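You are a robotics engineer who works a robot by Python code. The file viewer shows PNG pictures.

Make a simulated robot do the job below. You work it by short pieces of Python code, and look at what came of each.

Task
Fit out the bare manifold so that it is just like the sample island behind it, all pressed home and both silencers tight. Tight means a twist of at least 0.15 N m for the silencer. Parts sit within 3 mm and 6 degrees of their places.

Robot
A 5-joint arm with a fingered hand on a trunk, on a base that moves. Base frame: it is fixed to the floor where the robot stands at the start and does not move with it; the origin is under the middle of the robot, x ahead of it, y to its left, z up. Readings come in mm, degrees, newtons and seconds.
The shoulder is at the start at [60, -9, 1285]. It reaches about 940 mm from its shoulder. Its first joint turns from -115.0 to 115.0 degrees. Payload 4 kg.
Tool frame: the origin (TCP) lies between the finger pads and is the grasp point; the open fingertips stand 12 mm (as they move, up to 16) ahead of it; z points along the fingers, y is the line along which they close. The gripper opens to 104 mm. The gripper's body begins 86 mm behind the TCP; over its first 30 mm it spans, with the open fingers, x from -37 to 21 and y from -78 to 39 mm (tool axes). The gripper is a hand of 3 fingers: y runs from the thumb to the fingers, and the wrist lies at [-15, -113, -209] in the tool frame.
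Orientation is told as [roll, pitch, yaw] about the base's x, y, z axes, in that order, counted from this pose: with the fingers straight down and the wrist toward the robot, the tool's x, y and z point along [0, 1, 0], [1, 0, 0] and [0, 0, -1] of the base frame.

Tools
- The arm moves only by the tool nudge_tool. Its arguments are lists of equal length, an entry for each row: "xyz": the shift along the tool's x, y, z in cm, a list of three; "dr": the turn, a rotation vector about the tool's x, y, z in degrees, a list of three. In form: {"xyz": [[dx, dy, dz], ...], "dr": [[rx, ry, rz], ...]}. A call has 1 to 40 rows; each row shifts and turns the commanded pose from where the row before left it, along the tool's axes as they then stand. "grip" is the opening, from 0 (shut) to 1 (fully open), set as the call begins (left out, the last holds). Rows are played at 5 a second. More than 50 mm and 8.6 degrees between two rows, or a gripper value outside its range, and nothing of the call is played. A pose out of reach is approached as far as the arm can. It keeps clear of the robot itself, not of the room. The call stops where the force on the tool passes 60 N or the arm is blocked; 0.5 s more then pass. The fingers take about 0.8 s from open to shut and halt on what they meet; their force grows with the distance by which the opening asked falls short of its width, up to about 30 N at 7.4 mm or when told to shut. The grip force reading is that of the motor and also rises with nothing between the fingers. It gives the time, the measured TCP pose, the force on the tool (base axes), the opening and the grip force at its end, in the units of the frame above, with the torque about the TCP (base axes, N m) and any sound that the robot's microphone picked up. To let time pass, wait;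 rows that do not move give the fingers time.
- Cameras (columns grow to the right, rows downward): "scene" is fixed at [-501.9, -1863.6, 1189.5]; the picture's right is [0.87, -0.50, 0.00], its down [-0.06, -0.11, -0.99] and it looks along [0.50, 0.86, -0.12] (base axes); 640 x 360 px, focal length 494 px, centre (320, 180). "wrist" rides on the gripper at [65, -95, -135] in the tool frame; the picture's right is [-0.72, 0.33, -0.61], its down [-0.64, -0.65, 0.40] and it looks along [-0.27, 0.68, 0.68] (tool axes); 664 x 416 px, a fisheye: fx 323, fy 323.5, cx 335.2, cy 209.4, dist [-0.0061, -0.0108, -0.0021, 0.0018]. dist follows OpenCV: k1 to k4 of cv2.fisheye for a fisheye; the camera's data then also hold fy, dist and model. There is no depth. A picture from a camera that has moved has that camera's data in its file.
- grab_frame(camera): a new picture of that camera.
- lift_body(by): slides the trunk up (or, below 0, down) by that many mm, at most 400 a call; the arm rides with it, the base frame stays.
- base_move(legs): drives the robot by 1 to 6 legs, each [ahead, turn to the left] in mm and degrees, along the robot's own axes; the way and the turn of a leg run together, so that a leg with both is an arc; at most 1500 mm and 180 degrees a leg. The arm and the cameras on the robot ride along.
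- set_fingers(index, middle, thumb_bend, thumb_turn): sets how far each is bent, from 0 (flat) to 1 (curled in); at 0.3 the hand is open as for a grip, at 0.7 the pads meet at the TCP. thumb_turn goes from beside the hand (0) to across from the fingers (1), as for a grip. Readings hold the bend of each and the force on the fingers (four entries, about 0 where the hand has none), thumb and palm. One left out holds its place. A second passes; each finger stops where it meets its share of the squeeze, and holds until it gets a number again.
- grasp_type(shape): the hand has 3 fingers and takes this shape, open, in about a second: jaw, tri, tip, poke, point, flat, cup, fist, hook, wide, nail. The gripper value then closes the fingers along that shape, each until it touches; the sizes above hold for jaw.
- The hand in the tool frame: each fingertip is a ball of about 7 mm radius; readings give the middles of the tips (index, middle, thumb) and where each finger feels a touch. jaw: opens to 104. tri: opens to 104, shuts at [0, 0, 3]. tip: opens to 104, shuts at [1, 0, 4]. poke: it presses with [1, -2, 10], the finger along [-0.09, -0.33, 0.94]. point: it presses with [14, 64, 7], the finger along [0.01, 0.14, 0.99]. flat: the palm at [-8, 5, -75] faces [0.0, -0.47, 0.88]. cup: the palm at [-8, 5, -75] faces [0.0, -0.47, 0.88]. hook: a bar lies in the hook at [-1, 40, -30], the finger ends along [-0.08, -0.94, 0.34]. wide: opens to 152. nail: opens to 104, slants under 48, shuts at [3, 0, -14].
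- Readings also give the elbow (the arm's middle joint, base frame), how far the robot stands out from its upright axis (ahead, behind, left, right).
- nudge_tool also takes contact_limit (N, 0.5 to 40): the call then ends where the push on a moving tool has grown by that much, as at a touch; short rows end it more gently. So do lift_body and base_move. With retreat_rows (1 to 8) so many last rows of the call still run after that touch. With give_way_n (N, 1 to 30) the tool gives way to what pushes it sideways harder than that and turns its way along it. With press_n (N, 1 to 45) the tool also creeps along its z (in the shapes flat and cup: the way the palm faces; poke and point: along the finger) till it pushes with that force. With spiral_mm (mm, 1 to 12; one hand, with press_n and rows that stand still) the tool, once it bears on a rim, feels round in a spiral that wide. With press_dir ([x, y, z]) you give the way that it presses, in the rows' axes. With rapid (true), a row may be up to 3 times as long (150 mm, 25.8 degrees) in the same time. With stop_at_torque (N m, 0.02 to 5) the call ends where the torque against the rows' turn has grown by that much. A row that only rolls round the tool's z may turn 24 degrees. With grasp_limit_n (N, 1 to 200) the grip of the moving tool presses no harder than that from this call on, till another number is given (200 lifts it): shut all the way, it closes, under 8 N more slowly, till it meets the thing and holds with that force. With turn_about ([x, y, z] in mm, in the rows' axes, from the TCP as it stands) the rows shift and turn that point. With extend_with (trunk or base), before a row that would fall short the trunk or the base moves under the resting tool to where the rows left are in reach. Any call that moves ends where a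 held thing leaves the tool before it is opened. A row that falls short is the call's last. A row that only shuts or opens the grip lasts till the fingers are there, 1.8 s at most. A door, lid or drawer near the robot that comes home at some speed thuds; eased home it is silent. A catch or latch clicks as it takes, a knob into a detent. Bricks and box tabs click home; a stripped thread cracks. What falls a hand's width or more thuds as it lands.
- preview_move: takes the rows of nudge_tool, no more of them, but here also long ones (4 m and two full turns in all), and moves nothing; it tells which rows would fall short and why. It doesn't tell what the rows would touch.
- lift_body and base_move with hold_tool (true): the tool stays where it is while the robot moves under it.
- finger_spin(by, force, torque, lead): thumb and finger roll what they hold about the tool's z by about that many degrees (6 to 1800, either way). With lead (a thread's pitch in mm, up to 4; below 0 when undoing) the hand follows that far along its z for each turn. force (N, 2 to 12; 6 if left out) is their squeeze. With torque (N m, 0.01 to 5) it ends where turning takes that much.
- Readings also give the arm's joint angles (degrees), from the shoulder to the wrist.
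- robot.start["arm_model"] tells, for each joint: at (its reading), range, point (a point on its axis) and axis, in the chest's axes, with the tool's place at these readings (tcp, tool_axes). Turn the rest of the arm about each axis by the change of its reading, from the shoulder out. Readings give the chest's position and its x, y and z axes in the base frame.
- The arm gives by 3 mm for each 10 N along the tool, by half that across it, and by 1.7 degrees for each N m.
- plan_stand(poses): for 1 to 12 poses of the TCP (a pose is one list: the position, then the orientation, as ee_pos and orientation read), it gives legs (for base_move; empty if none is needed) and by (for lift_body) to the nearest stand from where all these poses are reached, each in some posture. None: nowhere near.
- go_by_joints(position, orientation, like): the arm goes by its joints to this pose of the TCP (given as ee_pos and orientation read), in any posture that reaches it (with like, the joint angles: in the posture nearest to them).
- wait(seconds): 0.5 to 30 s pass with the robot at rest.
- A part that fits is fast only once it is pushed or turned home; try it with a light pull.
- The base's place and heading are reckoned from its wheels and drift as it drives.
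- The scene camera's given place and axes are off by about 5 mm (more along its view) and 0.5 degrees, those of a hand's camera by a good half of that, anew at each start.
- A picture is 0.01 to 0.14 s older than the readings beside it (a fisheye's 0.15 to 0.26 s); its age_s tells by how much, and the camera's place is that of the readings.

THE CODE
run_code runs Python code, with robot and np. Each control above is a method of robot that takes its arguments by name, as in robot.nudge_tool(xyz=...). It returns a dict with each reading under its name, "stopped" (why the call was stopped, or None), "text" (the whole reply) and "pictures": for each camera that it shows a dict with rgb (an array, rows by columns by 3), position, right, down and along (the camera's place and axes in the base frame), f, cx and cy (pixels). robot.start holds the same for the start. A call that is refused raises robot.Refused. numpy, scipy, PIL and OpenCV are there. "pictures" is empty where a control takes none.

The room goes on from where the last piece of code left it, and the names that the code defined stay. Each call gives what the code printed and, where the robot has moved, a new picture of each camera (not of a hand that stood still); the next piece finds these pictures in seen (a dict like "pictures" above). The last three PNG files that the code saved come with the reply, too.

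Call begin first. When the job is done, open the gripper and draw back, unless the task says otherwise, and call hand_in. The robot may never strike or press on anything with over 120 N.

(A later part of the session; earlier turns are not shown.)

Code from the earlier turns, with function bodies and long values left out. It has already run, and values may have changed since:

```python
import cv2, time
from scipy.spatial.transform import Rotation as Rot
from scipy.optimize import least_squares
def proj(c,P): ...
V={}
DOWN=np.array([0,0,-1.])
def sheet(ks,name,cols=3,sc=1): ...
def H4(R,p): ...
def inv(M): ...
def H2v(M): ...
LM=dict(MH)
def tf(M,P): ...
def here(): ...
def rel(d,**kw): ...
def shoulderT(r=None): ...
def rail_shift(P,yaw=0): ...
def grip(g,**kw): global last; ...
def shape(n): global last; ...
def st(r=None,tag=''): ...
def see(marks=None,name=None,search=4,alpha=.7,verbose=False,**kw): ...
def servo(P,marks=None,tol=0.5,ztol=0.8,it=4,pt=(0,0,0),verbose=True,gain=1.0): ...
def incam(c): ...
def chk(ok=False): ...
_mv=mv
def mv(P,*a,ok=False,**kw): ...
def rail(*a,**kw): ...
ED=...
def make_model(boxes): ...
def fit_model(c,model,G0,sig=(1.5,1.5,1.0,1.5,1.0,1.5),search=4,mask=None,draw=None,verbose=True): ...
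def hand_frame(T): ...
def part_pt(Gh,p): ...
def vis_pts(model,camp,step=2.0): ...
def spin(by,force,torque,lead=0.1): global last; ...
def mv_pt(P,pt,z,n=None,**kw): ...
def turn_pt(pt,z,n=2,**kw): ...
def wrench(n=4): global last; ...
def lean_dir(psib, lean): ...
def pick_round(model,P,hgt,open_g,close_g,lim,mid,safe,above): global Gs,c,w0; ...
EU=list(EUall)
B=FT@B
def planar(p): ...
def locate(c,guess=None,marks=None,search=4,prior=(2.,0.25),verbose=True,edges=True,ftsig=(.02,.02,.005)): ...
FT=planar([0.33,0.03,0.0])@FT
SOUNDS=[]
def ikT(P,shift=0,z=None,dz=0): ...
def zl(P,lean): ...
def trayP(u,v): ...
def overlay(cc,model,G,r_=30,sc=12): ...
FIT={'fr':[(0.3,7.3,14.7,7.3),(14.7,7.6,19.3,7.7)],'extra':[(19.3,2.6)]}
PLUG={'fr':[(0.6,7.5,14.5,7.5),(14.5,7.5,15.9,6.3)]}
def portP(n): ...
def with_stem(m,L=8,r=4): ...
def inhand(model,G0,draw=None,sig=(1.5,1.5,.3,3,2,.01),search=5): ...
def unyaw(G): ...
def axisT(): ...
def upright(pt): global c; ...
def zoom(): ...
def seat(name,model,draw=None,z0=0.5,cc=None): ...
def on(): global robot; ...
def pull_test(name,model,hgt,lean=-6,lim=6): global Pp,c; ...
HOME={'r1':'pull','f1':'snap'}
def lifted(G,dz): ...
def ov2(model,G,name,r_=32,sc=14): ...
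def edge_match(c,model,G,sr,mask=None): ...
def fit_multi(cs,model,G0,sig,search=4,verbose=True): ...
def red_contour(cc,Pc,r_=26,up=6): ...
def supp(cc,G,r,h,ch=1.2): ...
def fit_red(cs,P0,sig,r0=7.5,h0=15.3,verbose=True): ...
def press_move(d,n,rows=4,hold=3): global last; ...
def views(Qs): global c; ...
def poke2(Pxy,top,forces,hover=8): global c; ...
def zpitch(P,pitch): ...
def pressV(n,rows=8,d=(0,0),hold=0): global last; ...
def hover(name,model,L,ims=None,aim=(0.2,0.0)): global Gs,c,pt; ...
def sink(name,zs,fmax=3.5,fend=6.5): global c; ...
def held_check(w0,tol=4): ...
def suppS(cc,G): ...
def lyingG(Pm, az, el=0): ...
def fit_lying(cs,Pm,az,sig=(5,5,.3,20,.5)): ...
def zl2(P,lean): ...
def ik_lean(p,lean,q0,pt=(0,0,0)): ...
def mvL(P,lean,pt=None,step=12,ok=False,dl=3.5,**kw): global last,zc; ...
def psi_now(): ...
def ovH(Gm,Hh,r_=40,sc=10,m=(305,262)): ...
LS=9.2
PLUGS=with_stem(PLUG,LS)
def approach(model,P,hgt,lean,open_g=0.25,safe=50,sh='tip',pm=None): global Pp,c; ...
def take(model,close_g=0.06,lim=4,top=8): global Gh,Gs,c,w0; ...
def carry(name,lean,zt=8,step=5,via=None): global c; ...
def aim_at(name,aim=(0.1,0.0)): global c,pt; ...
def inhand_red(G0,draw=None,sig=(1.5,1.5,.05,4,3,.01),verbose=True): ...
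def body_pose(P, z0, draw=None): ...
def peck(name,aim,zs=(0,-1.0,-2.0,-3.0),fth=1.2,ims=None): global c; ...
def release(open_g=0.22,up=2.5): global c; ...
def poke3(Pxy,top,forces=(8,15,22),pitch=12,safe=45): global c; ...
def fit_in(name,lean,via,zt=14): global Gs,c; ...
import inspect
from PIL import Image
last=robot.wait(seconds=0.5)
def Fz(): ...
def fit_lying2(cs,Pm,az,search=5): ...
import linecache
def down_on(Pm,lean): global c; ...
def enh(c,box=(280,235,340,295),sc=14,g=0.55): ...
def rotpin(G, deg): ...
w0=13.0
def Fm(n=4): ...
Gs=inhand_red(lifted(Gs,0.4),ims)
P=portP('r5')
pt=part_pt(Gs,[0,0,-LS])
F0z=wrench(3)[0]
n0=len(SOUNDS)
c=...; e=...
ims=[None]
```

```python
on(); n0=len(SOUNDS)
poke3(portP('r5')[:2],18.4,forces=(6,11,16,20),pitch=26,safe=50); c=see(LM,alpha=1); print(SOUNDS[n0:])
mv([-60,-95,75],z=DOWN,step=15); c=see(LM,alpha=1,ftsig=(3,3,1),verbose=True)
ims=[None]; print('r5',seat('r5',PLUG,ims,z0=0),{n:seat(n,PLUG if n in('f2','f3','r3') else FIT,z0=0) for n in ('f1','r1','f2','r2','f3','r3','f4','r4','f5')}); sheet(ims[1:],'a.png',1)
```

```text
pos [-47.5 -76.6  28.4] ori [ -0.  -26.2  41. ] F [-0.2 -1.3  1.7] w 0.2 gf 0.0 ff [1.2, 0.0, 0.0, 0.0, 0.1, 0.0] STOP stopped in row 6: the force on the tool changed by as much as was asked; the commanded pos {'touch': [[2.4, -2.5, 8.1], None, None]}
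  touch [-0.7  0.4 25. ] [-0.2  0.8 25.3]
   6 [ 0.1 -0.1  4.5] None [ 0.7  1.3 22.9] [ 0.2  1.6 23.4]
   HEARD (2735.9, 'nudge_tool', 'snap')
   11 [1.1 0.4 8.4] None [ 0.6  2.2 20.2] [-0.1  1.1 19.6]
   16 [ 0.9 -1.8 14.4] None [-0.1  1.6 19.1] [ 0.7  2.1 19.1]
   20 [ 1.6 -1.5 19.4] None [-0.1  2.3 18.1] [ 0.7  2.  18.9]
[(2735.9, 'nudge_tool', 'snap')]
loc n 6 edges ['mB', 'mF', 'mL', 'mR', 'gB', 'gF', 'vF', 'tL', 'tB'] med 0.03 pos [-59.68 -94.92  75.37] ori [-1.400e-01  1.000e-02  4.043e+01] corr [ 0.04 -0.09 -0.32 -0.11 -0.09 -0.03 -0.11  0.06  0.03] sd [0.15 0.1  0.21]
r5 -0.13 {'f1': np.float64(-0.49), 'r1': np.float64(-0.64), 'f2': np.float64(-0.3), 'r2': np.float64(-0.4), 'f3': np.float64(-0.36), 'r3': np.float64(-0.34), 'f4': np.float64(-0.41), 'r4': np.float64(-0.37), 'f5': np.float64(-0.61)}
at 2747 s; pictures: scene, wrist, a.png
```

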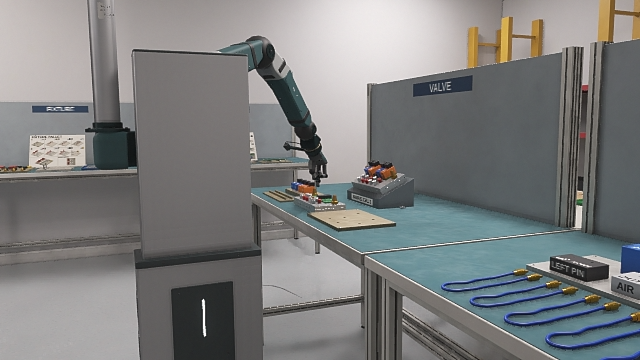

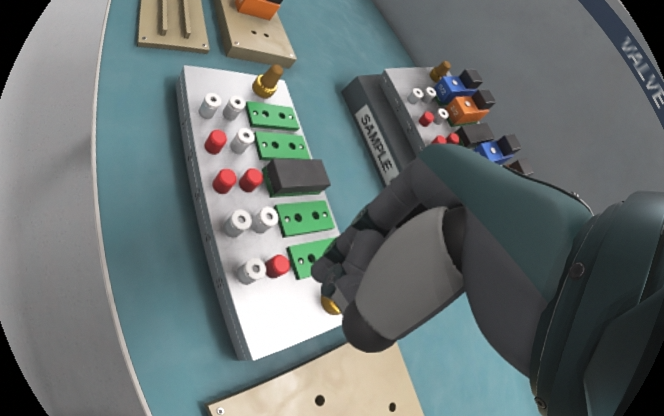

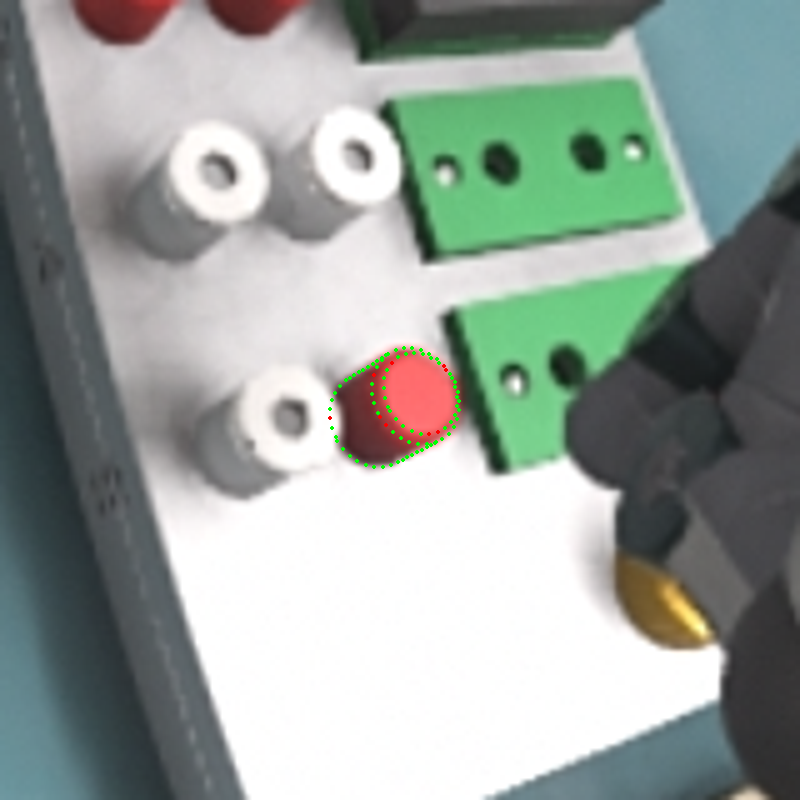

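```python
HOME['r5']='snap'
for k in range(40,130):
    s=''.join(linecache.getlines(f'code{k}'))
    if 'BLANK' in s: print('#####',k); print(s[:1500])
```

```text
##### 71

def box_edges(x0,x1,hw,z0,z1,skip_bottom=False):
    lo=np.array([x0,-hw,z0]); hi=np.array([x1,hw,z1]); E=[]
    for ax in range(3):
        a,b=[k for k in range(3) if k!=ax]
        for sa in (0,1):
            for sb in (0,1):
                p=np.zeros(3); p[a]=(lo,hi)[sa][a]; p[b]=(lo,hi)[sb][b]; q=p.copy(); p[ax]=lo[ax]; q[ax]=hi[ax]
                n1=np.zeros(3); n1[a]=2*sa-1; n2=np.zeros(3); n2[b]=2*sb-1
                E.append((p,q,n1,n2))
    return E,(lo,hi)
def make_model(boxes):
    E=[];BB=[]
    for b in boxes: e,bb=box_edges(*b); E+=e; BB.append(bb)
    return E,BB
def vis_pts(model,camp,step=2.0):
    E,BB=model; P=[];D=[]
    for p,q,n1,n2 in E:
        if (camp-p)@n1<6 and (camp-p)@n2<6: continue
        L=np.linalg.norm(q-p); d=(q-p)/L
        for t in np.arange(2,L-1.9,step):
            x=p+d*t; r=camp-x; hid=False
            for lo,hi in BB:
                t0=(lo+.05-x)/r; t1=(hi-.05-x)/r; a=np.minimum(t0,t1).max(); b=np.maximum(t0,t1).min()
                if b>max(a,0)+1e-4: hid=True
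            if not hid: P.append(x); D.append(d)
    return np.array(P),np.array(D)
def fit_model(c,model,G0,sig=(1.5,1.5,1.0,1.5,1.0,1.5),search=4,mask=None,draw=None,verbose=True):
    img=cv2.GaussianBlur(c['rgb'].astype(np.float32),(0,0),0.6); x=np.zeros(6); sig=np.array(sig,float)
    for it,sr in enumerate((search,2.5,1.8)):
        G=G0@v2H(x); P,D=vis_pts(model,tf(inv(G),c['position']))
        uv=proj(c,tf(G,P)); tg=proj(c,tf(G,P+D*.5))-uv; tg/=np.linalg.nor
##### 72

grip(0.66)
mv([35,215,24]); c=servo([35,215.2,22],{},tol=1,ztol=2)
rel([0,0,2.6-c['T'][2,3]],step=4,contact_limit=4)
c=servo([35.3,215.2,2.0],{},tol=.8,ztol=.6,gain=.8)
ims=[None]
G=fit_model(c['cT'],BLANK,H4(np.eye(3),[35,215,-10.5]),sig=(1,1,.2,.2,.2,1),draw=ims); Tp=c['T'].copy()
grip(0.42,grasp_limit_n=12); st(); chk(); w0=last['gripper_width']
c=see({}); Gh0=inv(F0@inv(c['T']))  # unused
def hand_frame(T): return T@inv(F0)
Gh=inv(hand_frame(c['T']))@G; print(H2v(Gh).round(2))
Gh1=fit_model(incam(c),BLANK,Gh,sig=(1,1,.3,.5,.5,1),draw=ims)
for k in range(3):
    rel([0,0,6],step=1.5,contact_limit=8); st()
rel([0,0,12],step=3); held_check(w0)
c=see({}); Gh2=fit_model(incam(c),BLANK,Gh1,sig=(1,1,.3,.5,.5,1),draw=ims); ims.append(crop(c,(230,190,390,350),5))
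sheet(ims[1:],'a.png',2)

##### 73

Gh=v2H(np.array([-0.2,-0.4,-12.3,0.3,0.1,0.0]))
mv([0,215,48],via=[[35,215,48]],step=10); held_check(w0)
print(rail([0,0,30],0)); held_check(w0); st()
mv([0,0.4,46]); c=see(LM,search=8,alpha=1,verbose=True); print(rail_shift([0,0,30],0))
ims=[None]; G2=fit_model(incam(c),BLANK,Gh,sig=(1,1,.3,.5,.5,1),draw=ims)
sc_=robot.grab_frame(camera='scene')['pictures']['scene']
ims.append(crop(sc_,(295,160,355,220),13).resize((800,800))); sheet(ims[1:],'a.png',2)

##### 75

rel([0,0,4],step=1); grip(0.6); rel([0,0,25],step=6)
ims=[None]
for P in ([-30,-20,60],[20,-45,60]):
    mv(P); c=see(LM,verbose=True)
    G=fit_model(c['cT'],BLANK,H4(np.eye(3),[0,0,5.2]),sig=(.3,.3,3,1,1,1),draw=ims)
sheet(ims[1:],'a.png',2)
at 2747 s; pictures: none, as the robot has not moved
```

```python
on()
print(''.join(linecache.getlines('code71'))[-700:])
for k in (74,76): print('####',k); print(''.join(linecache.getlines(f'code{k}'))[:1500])
print({k:(v[0],round(float(v[1]),1),round(float(v[2]),1),v[3]) for k,v in ED.items()},EU)
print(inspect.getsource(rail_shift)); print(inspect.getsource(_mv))
```

```text
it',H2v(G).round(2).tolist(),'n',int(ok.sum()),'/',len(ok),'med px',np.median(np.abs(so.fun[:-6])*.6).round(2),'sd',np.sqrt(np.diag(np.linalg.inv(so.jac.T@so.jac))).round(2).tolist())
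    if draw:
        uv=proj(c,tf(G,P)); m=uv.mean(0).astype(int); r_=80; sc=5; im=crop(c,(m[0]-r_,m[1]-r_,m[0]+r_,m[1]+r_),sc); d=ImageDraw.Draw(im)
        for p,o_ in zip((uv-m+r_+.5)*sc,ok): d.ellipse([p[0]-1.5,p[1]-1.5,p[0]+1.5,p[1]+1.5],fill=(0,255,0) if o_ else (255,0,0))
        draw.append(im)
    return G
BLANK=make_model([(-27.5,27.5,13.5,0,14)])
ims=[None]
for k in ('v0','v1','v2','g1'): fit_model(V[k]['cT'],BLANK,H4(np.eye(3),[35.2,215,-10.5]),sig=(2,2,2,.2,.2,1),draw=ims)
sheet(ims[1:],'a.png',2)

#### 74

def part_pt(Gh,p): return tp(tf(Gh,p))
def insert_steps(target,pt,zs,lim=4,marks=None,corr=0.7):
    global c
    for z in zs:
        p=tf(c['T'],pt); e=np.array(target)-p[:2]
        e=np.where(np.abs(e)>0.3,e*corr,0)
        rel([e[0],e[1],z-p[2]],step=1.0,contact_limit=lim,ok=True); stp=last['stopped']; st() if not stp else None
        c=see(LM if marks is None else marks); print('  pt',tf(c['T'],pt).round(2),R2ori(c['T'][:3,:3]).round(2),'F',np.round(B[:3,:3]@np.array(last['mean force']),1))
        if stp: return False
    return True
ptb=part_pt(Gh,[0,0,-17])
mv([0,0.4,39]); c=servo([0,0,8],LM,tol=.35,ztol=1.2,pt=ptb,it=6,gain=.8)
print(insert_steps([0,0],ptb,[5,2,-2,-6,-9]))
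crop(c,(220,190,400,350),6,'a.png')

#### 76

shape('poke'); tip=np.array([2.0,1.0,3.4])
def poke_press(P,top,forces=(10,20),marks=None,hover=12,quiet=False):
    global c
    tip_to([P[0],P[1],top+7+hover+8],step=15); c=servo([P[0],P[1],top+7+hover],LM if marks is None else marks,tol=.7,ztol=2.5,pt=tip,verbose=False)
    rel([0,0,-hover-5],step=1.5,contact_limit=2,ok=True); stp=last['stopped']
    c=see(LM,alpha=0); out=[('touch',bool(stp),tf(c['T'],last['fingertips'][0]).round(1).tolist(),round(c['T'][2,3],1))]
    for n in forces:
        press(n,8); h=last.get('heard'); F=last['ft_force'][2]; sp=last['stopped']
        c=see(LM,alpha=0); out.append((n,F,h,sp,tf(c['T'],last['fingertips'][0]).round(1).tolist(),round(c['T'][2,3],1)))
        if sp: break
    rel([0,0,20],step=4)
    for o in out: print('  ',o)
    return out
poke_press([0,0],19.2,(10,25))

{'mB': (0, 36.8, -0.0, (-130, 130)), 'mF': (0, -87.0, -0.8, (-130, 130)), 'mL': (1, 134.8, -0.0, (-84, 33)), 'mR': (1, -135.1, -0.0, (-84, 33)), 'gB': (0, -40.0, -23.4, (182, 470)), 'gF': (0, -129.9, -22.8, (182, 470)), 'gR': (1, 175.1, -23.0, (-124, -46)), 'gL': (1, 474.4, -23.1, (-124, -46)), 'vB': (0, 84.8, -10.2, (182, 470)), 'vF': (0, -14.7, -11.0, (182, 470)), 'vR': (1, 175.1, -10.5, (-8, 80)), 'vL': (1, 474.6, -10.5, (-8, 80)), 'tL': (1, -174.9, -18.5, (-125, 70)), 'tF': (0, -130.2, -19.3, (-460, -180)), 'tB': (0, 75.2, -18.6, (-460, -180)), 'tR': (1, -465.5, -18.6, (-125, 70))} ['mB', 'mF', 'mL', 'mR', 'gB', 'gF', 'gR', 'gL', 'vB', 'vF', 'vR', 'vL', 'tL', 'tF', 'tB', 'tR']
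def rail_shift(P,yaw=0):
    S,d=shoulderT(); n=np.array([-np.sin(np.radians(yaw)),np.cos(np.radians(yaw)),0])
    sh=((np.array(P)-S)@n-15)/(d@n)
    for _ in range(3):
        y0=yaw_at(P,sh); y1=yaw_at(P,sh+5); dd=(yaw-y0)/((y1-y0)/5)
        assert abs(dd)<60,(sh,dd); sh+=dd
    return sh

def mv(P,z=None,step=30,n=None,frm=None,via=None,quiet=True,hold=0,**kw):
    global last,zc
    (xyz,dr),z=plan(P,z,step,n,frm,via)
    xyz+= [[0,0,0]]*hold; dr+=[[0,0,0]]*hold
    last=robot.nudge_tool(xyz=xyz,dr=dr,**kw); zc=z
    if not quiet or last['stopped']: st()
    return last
at 2747 s; pictures: none, as the robot has not moved
```

```python
on()
VP={k:tf(FT,[35,v,-10.5]) for k,v in (('o1',270),('o2',325),('b1',380),('b2',435))}; print({k:v.round(1) for k,v in VP.items()})
mv([-40,-120,115],z=DOWN,step=20); shape('tri'); grip(0.75)
S,d=shoulderT(); print(S.round(0),rail_shift(VP['o1']+[0,0,40],0))
# bring the arm to the straight-ahead posture in two legs, the hand high over the bench
mv([-30,-330,125],step=30); last=robot.base_move(legs=[[300,0]]); st(); chk(); c=see(LM,search=9,alpha=1,verbose=True)
S,d=shoulderT(); print(S.round(0),d.round(3))
mv([-20,S[1]+15,125],step=30); last=robot.base_move(legs=[[260,0]]); st(); chk(); c=see(LM,search=9,alpha=1,verbose=True); print(shoulderT()[0].round(0))
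```

```text
{'o1': array([ 32.9, 289.5, -10.5]), 'o2': array([ 32.2, 344.5, -10.5]), 'b1': array([ 31.4, 399.5, -10.5]), 'b2': array([ 30.7, 454.4, -10.5])}
[-584. -561.  394.] 836.0729333979048
 pos [-42.9 -16.  124.2] ori [ 0.1 -0.1 21.3] F [ 0.3 -0.2  0.2] w 78.1 gf 0.2 ff [0.0, 0.1, 0.0, 0.0, 0.0, 0.0]  
loc n 2 edges ['mB', 'mF', 'mL', 'mR', 'gB', 'gF', 'gR', 'vB', 'vF', 'vR', 'tL', 'tB'] med 0.03 pos [-44.45 -21.49 123.24] ori [ 0.06 -0.36 21.15] corr [-0.83 -4.68 -0.29  0.06 -0.26 -0.18 -0.   -0.    0.  ] sd [0.18 0.17 0.12]
[-596. -255.  394.] [-0.04   0.999  0.   ]
 pos [-32.5  28.3 123.5] ori [ 0.3  0.  -0.4] F [-0.3 -0.   0.6] w 78.1 gf 0.0 ff [0.0, 0.1, 0.1, 0.1, 0.0, 0.0]  
loc n 0 edges ['mB', 'mF', 'mL', 'mR', 'gB', 'gF', 'gR', 'vB', 'vF', 'vR', 'tL', 'tB'] med 0.05 pos [-31.48  25.01 123.47] ori [ 0.24 -0.16 -0.59] corr [ 0.8  -3.47  0.79 -0.07 -0.16 -0.24 -0.01 -0.    0.  ] sd [0.25 0.18 0.12]
[-605.   13.  394.]
at 2760 s; pictures: scene, wrist
```

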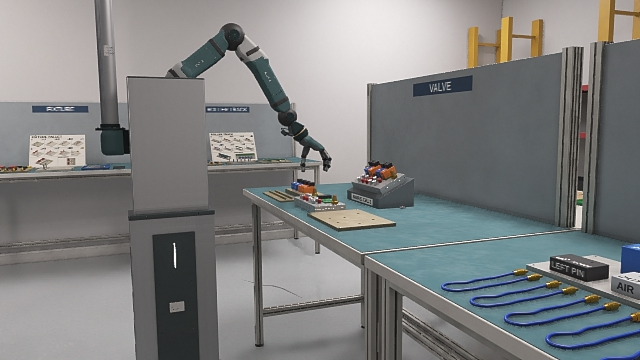

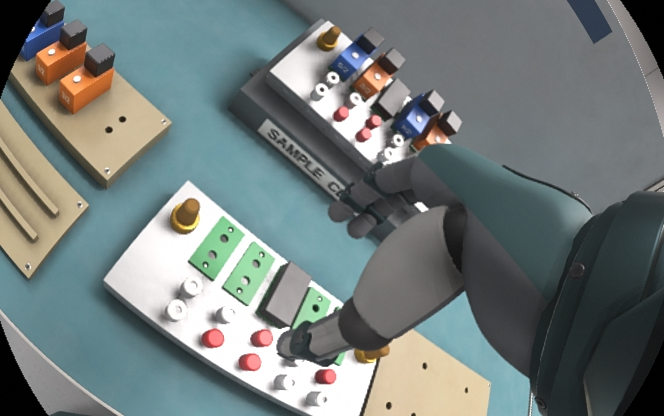

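```python
on()
V['s_a']=c
print(rail(VP['o1']+[0,0,40],0)); c=see({},search=9,alpha=1,verbose=True)
CV=[]
for Q in ([0,240,100],[33,289,85],[-10,330,90],[60,230,80],[40,370,90]):
    mv(Q,step=20); c=see({},alpha=1,verbose=True); CV.append(c['cT'])
sheet([Image.fromarray(x['rgb']) for x in CV[:4]],'a.png',2,sc=1.35)
```

```text
261.89438566465583
loc n 0 edges ['mB', 'mL', 'gB', 'gF', 'gR', 'gL', 'vB', 'vF', 'vR', 'vL'] med 0.02 pos [-40.57 285.96 123.56] ori [ 0.28 -0.08 -0.46] corr [ 1.2  -5.96 -0.7  -0.02  0.02 -0.07 -0.   -0.    0.  ] sd [0.24 0.38 0.13]
loc n 0 edges ['mB', 'mL', 'gB', 'gF', 'gR', 'vB', 'vF', 'vR', 'vL'] med 0.03 pos [-1.3000e-01  2.4025e+02  1.0002e+02] ori [-0.02 -0.15 -4.68] corr [-0.2   1.95 -0.07 -0.01  0.15 -0.02 -0.   -0.    0.  ] sd [0.24 0.34 0.21]
loc n 0 edges ['mB', 'mL', 'gB', 'vB', 'vF', 'vR', 'vL'] med 0.03 pos [ 32.64 289.16  85.63] ori [-0.08  0.09 -0.23] corr [ 0.24  0.42  0.15 -0.28 -0.01 -0.05 -0.   -0.    0.  ] sd [0.28 0.38 0.12]
loc n 0 edges ['mB', 'mL', 'gB', 'gF', 'gL', 'vB', 'vF', 'vR', 'vL'] med 0.02 pos [ -9.42 327.45  88.22] ori [ 0.1  -0.11  3.51] corr [-0.14 -1.   -0.23 -0.1  -0.02  0.23 -0.   -0.    0.  ] sd [0.22 0.25 0.11]
loc n 0 edges ['mB', 'mL', 'gB', 'vB', 'vF', 'vR', 'tB'] med 0.06 pos [ 57.32 233.73  81.43] ori [-0.21  0.09 -5.06] corr [ 0.07 -0.12 -0.04 -0.4   0.12 -0.16 -0.   -0.    0.  ] sd [0.3  0.35 0.26]
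loc n 0 edges ['gB', 'gL', 'vB', 'vF', 'vR', 'vL'] med 0.02 pos [ 42.7  367.1   89.12] ori [ 0.06 -0.    6.78] corr [ 0.04  0.33  0.83 -0.14 -0.02  0.24 -0.   -0.   -0.  ] sd [0.31 0.35 0.23]
at 2771 s; pictures: scene, wrist, a.png
```

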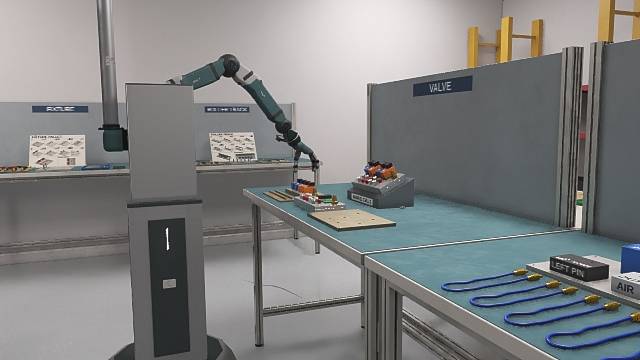

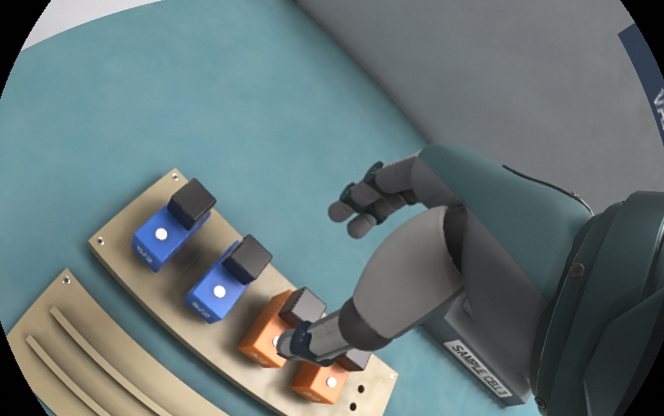

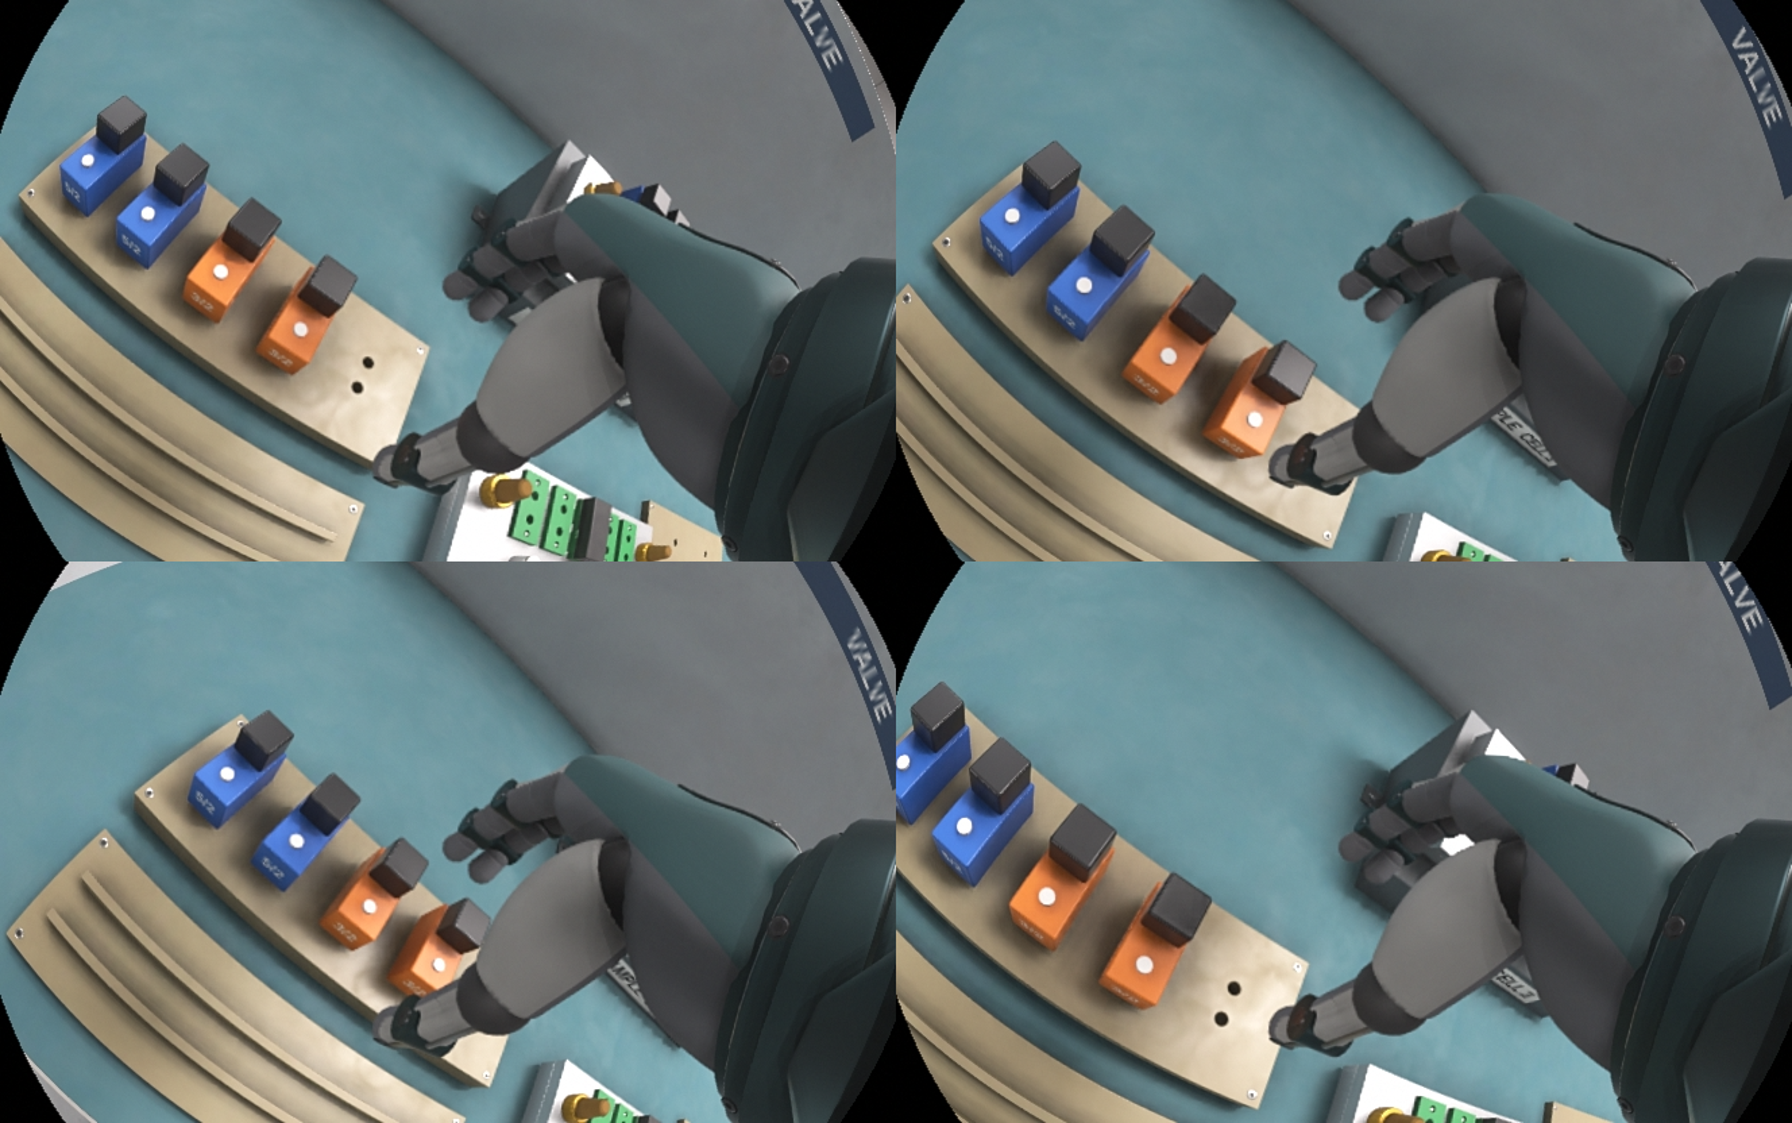

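```python
def vboxes(p): return [(-p[0],p[0],p[1],0,p[2]),(p[3],p[4],p[5],p[2],p[6])]
p0=np.array([27.5,13.5,30,3.5,26.5,11,47.5]); RY=Rot.from_euler('z',0.8,degrees=True).as_matrix()
keys=list(VP); x=np.r_[p0,np.zeros(12)]
def Gv(x,i): return H4(Rot.from_euler('z',0.8+x[9+3*i],degrees=True).as_matrix(),VP[keys[i]]+[x[7+3*i],x[8+3*i],0])
for it,sr in enumerate((4,3,2,1.8)):
    bx=vboxes(x[:7]); M=make_model(bx); obs=[]
    for cc in CV:
        for i in range(4):
            Pm_,tg,nn=edge_match(cc,M,Gv(x,i),sr,None)
            if len(Pm_)==0: continue
            inb=(Pm_[:,2]>x[2]+.01)|((np.abs(Pm_[:,2]-x[2])<.01)&(np.abs(Pm_[:,1])<x[5]+.01)&(Pm_[:,0]>x[3]-.01)&(Pm_[:,0]<x[4]+.01))
            lo=np.array([M[1][int(b)][0] for b in inb]); hi=np.array([M[1][int(b)][1] for b in inb]); obs.append((cc,i,inb.astype(int),(Pm_-lo)/(hi-lo),tg,nn))
    def f(x):
        b=np.array(vboxes(x[:7])); lo=np.c_[b[:,0],-b[:,2],b[:,3]]; hi=np.c_[b[:,1],b[:,2],b[:,4]]
        r=np.concatenate([((proj(cc,tf(Gv(x,i),lo[k]+t*(hi[k]-lo[k])))-tg)*nn).sum(1) for cc,i,k,t,tg,nn in obs])/.3; fs=2 if it else 4
        return np.r_[np.sign(r)*np.sqrt(np.log1p((r/fs)**2))*fs/2,(x[:7]-p0)/3,x[7:]/2]
    so=least_squares(f,x); x=so.x; print(x.round(2),np.median(np.abs(so.fun[:-19])*.6).round(2))
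VALVE=make_model(vboxes(x[:7])); GV={k:Gv(x,i) for i,k in enumerate(keys)}; vp=x[:7].copy()
sheet([overlay(CV[j],VALVE,GV[k],r_=50,sc=6) for j,k in ((0,'o1'),(1,'o1'),(3,'o1'),(2,'b1'),(4,'b1'),(1,'o2'))],'a.png',3)
```

```text
[ 2.752e+01  1.354e+01  3.002e+01  2.970e+00  2.624e+01  1.149e+01
  4.966e+01  2.300e-01  2.000e-02 -3.400e-01  2.000e-01  1.000e-02
  1.100e-01  1.900e-01 -8.000e-02  2.500e-01  1.700e-01 -2.400e-01
  5.500e-01] 0.32
[ 2.749e+01  1.358e+01  2.986e+01  3.050e+00  2.617e+01  1.150e+01
  4.986e+01  2.100e-01  1.000e-02 -1.800e-01  1.600e-01 -3.000e-02
  2.000e-02  1.900e-01 -7.000e-02  2.200e-01  1.900e-01 -2.300e-01
  4.500e-01] 0.27
[ 2.748e+01  1.360e+01  2.986e+01  3.080e+00  2.615e+01  1.151e+01
  4.991e+01  1.900e-01  2.000e-02 -1.100e-01  1.500e-01 -4.000e-02
 -1.000e-02  1.600e-01 -7.000e-02  2.100e-01  1.800e-01 -2.500e-01
  4.300e-01] 0.25
[ 2.748e+01  1.361e+01  2.985e+01  3.100e+00  2.615e+01  1.151e+01
  4.991e+01  1.900e-01  1.000e-02 -1.300e-01  1.400e-01 -5.000e-02
 -2.000e-02  1.600e-01 -8.000e-02  2.200e-01  1.800e-01 -2.400e-01
  4.300e-01] 0.25
at 2771 s; pictures: a.png
```

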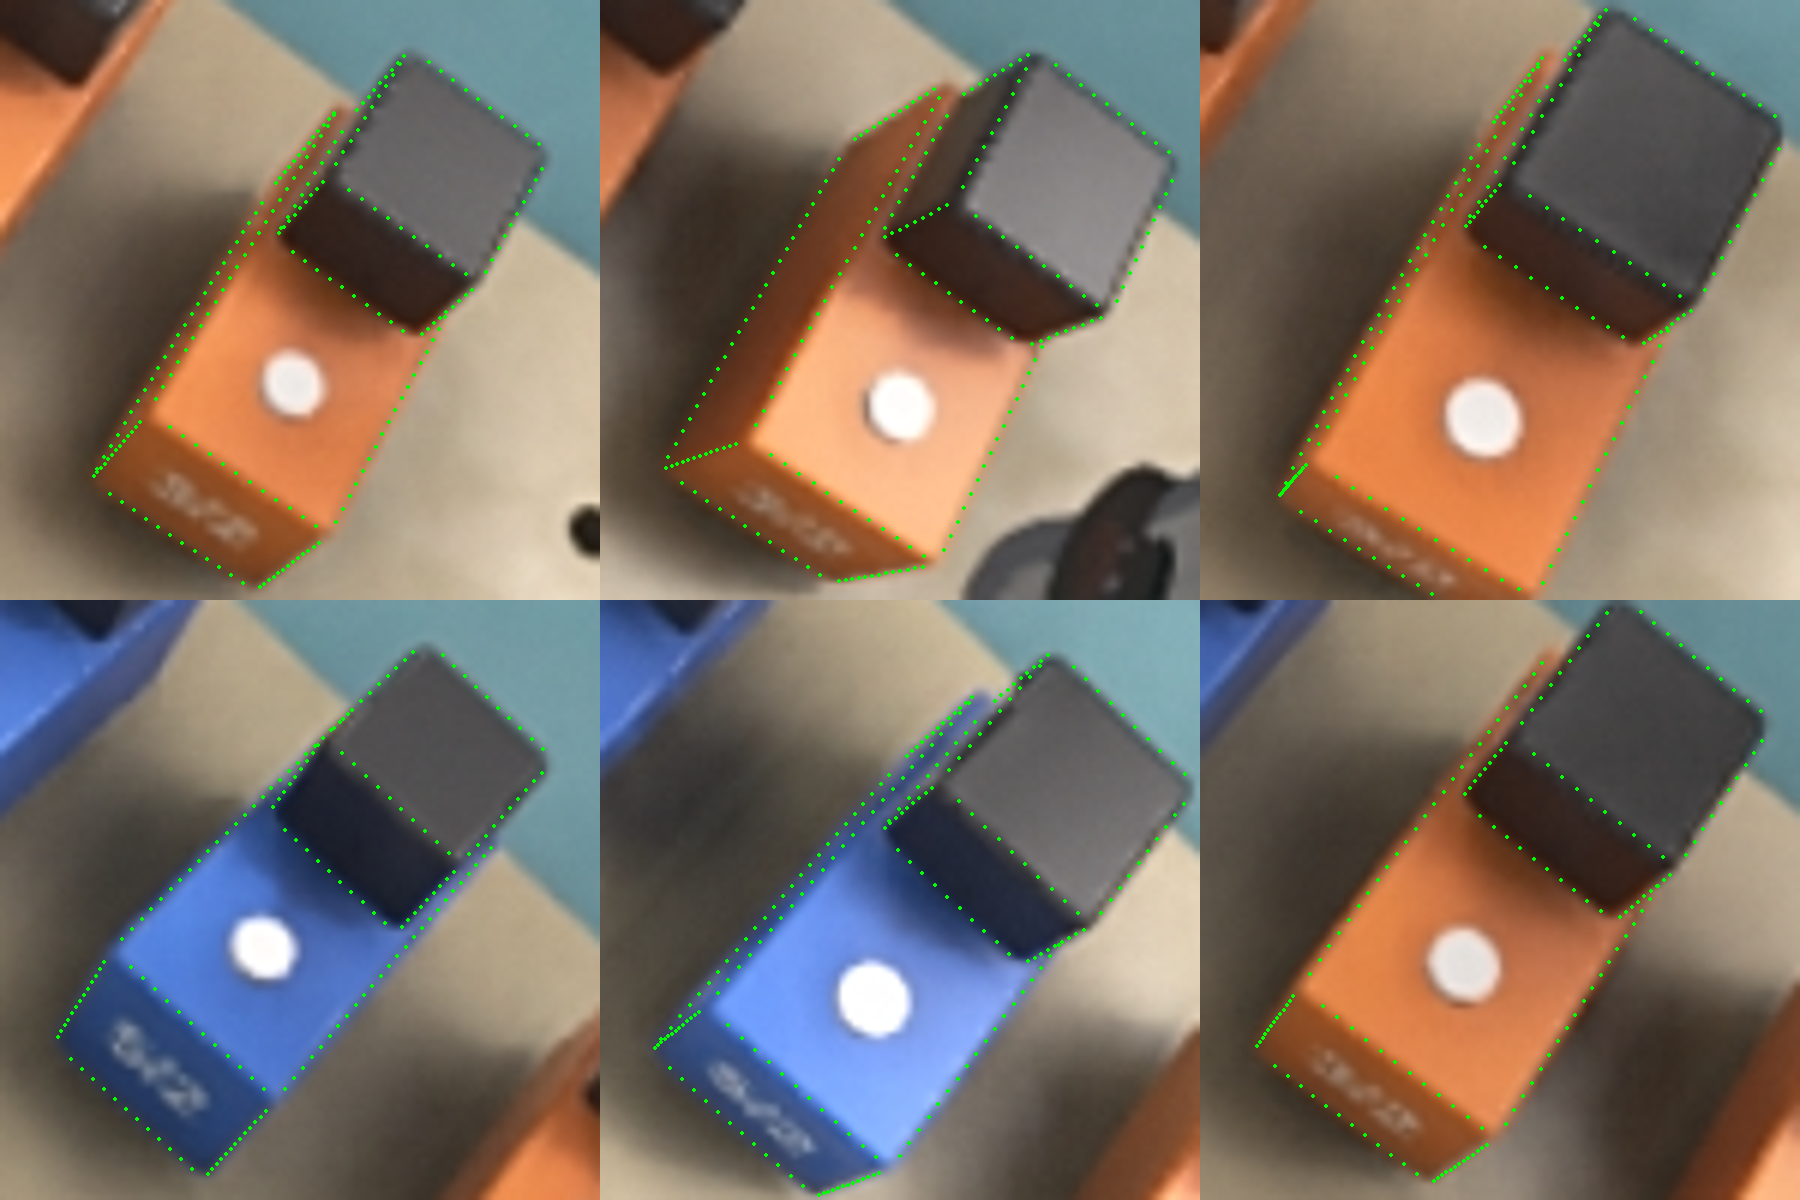

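```python
on()
def valve_down(k):
    global c,Gw
    G=GV[k]; P=G[:3,3].copy()
    if abs(last['gripper_width']-71)>3: grip(0.68)
    if here()[2,3]<70: rel([0,0,75-here()[2,3]],step=10)
    S,d=shoulderT(); sh=rail_shift(P+[0,1.5,25],0.8)
    if abs(sh)>2:
        mv([P[0]-10,P[1]-sh,80],z=DOWN,step=20); rail(P+[0,1.5,25],0.8); c=see({},search=9,alpha=1)
        if abs(rail_shift(P+[0,1.5,25],0.8))>8: rail(P+[0,1.5,25],0.8); c=see({},search=9,alpha=1)
    mv(P+[0,1.5,78],z=DOWN,step=15); c=servo(P+[0,1.5,72],{},tol=1,ztol=2.5,verbose=False)
    Gw=fit_model(c['cT'],VALVE,G,sig=(1,1,.2,.2,.2,1)); P=Gw[:3,3].copy()
    rel(P+[0,1.5,27]-c['T'][:3,3],step=4,contact_limit=4)
    c=servo(P+[0.3,1.5,25.5],{},tol=.7,ztol=.7,gain=.8,verbose=False); ims=[None]
    Gw=fit_model(c['cT'],VALVE,Gw,sig=(1,1,.2,.2,.2,1),draw=ims); print('tcp-valve',(c['T'][:3,3]-Gw[:3,3]).round(2),psi_now(),last['fingertips']); st()
    return ims[1]
im=valve_down('o1'); im.save('a.png')
```

```text
fit [33.02, 289.63, -10.45, -0.03, 0.12, 0.44] n 204 / 218 med px 0.23 sd [0.13, 0.09, 0.17, 0.13, 0.16, 0.15]
fit [33.06, 289.47, -10.48, -0.07, 0.11, 1.05] n 174 / 218 med px 0.33 sd [0.15, 0.09, 0.16, 0.13, 0.16, 0.15]
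tcp-valve [ 0.88  1.88 25.61] [ 0.2 -0.1  0.3] [[8.5, 42.1, 4.9], [-9.6, 41.6, 3.3], [0.3, -43.0, 2.3]]
 pos [ 33.9 291.4  15.2] ori [ 0.1 -0.3  0.2] F [-0.1 -0.2  0.2] w 71.3 gf 0.1 ff [0.0, 0.0, 0.0, 0.0, 0.0, 0.0]
at 2784 s; pictures: scene, wrist, a.png
```

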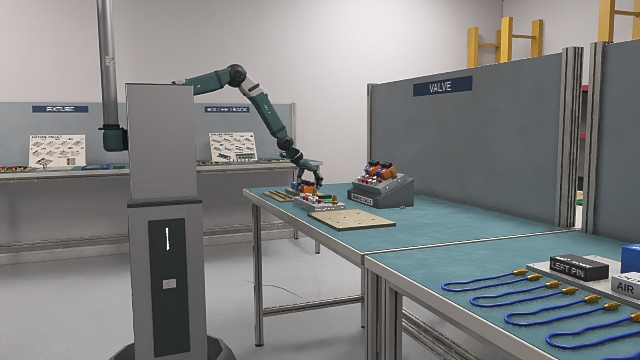

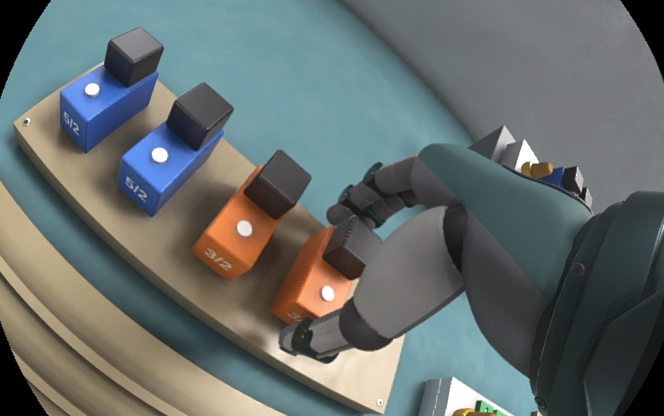

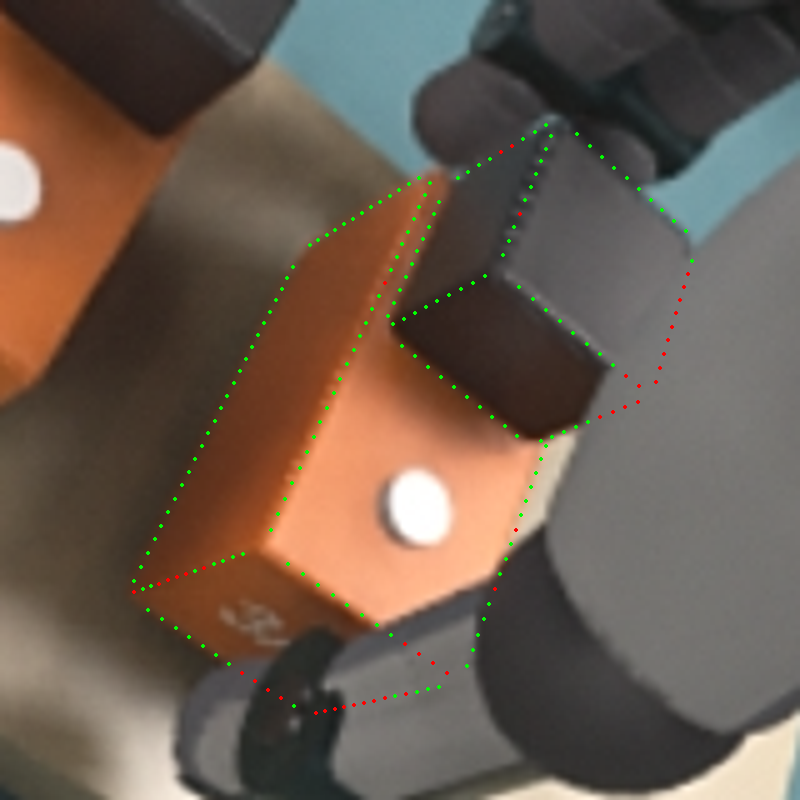

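```python
on()
c=servo(Gw[:3,3]+[0.3,0.6,25.5],{},tol=.6,ztol=.7,gain=.8,verbose=False); print((c['T'][:3,3]-Gw[:3,3]).round(2))
Fz0=wrench(2)[0]
grip(0.40,grasp_limit_n=15); st(); chk(); w0=last['gripper_width']; print(last['fingertips'])
c=see({}); Gh=inv(hand_frame(c['T']))@Gw; print(H2v(Gh).round(2)); ims=[overlay(incam(c),VALVE,Gh,r_=70,sc=6)]
for k in range(4):
    rel([0,0,5],step=1.25,contact_limit=8); st(); held_check(w0)
rel([0,0,6],step=2); held_check(w0); print('weight',(wrench(2)[0]-Fz0).round(2))
c=see({}); ims.append(overlay(incam(c),VALVE,Gh,r_=70,sc=6)); sheet(ims,'a.png',2); print(last['fingertips'])
```

```text
[ 0.63  0.96 25.46]
 pos [ 33.6 290.4  14.9] ori [ 0.1 -0.3  0.1] F [-0.   0.1  0.1] w 49.1 gf 15.3 ff [7.1, 7.3, 0.1, 0.1, 14.2, 0.0]  {'touch': [[8.5, 26.3, 3.3], [-7.9, 26.3, 3.9], [0.0, -28.8, 2.9]]}
[[8.9, 30.3, 4.0], [-8.1, 30.9, 4.0], [-0.3, -34.0, 3.3]]
[ -0.93  -0.85 -25.44   0.08   0.38   0.92]
 pos [ 34.  290.6  20.4] ori [ 0.1 -0.3  0.1] F [ 0.4 -1.   0.1] w 48.7 gf 15.5 ff [7.2, 7.4, 0.0, 0.0, 14.5, 0.0]  {'touch': [[8.2, 25.6, 4.3], [-8.7, 27.2, 4.4], [0.7, -30.2, 3.2]]}
 pos [ 33.1 291.   26.2] ori [ 0.1 -0.2  0.2] F [ 1.8 -0.6 -1.3] w 48.7 gf 15.2 ff [7.6, 7.8, 0.0, 0.0, 14.0, 0.0]  {'touch': [[8.6, 26.6, 3.4], [-9.1, 26.2, 3.7], [-0.3, -29.9, 3.5]]}
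 pos [ 33.5 291.4  31.1] ori [ 0.1 -0.1  0.2] F [ 1.  -0.8 -0.6] w 48.7 gf 15.3 ff [7.4, 7.7, 0.0, 0.0, 14.2, 0.0]  {'touch': [[8.8, 25.4, 4.2], [-8.9, 26.2, 4.5], [-0.4, -30.1, 3.1]]}
 pos [ 32.5 291.5  35.3] ori [ 0.2 -0.1  0.2] F [0.1 0.1 0. ] w 48.6 gf 15.0 ff [7.8, 7.5, 0.0, 0.0, 15.3, 0.0]  {'touch': [[9.1, 25.9, 3.6], [-9.2, 26.1, 4.1], [-0.9, -30.0, 2.6]]}
weight [-0.2  -0.2  -0.86]
[[9.2, 30.1, 4.4], [-8.8, 31.2, 4.3], [0.8, -34.8, 3.6]]
at 2796 s; pictures: scene, wrist, a.png
```

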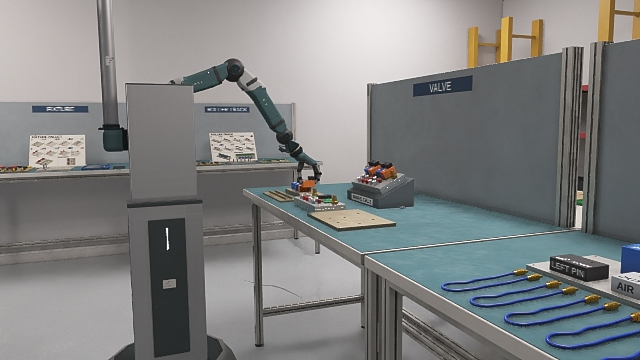

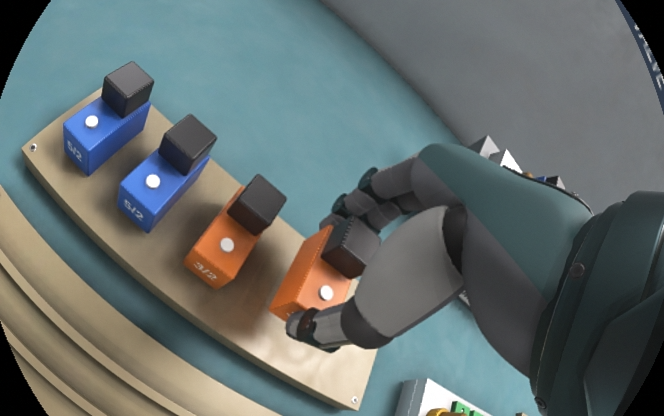

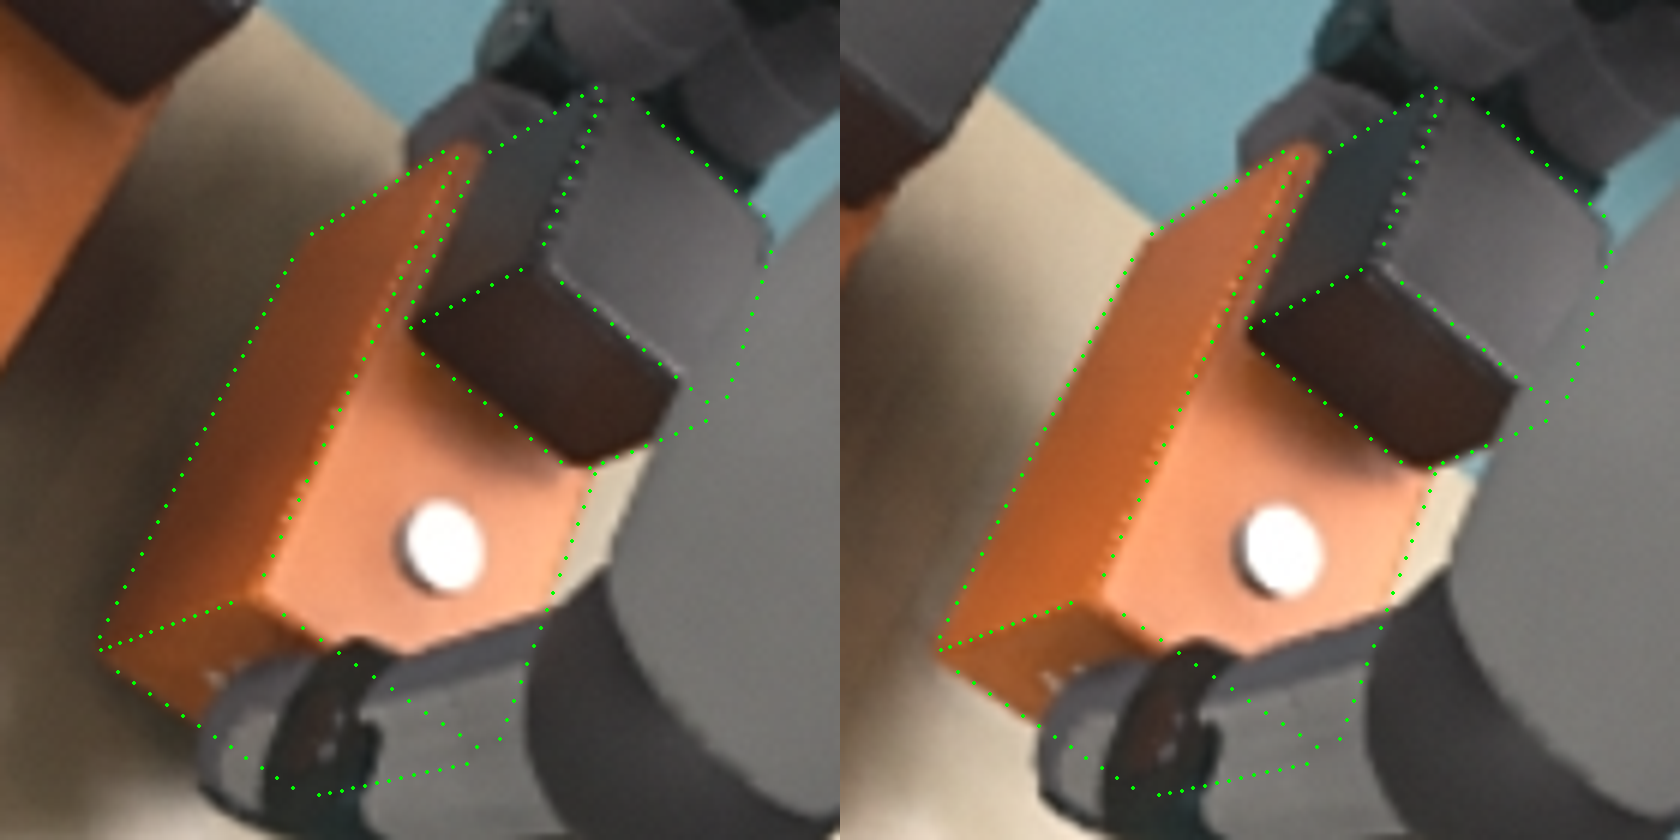

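```python
on()
cc=incam(c); P_,D=vis_pts(VALVE,tf(inv(Gh),cc['position'])); m=proj(cc,tf(Gh,P_)).mean(0).astype(int)
poly=np.array([(195,720),(230,660),(330,635),(400,650),(545,600),(605,560),(620,500),(660,410),(690,360),(770,250),(900,120),(1200,900),(195,900)])/6+m-70
VM=np.zeros((416,664),np.uint8); cv2.fillPoly(VM,[poly.round().astype(np.int32)],1); VM=cv2.dilate(VM,np.ones((5,5),np.uint8))>0
def valve_inhand(G0,draw=None):
    G=fit_model(incam(c),VALVE,G0,sig=(1.2,1.2,.3,1.5,1.5,1.5),search=3,mask=VM,draw=draw); return G
Gs=valve_inhand(Gh)
SVv={1:74,2:37,3:0,4:-37,5:-74}
def valve_carry(n):
    global c
    p=here()[:3,3]; mv([p[0],p[1],83],z=DOWN,step=6); held_check(w0)
    rel([12-p[0],0,0],step=6); held_check(w0)
    print(rail([0,SVv[n]+1,40],0)); held_check(w0); st()
    c=see(LM,search=9,alpha=1,verbose=True); c=see(LM,alpha=1); print('rail left',rail_shift([0,SVv[n]+1,40],0))
valve_carry(5); ims=[None]; G2=valve_inhand(Gs,ims); ims[1].save('a.png')
```

```text
fit [-0.9, -1.01, -25.63, 0.1, 0.24, 1.07] n 155 / 218 med px 0.3 sd [0.22, 0.12, 0.22, 0.18, 0.31, 0.15]
-360.2551170617073
 pos [ 28.2 -71.3  82.3] ori [ 0.1 -0.2 -0. ] F [-0.7  0.6 -1. ] w 48.3 gf 15.1 ff [8.1, 7.2, 0.0, 0.0, 15.2, 0.0]  {'touch': [[8.6, 25.8, 3.9], [-8.5, 25.9, 4.2], [0.4, -30.1, 3.0]]}
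loc n 4 edges ['mB', 'mF', 'mL', 'mR', 'vB', 'vR', 'tL', 'tB'] med 0.03 pos [ 25.09 -70.94  82.95] ori [ 0.03 -0.31  0.09] corr [-1.97  0.24  1.03  0.03 -0.11  0.11  0.   -0.    0.  ] sd [0.13 0.09 0.1 ]
rail left 2.0285818827850273
fit [-0.63, -0.46, -25.86, 0.77, -0.06, 0.78] n 157 / 218 med px 0.25 sd [0.21, 0.11, 0.22, 0.19, 0.29, 0.15]
at 2802 s; pictures: scene, wrist, a.png
```

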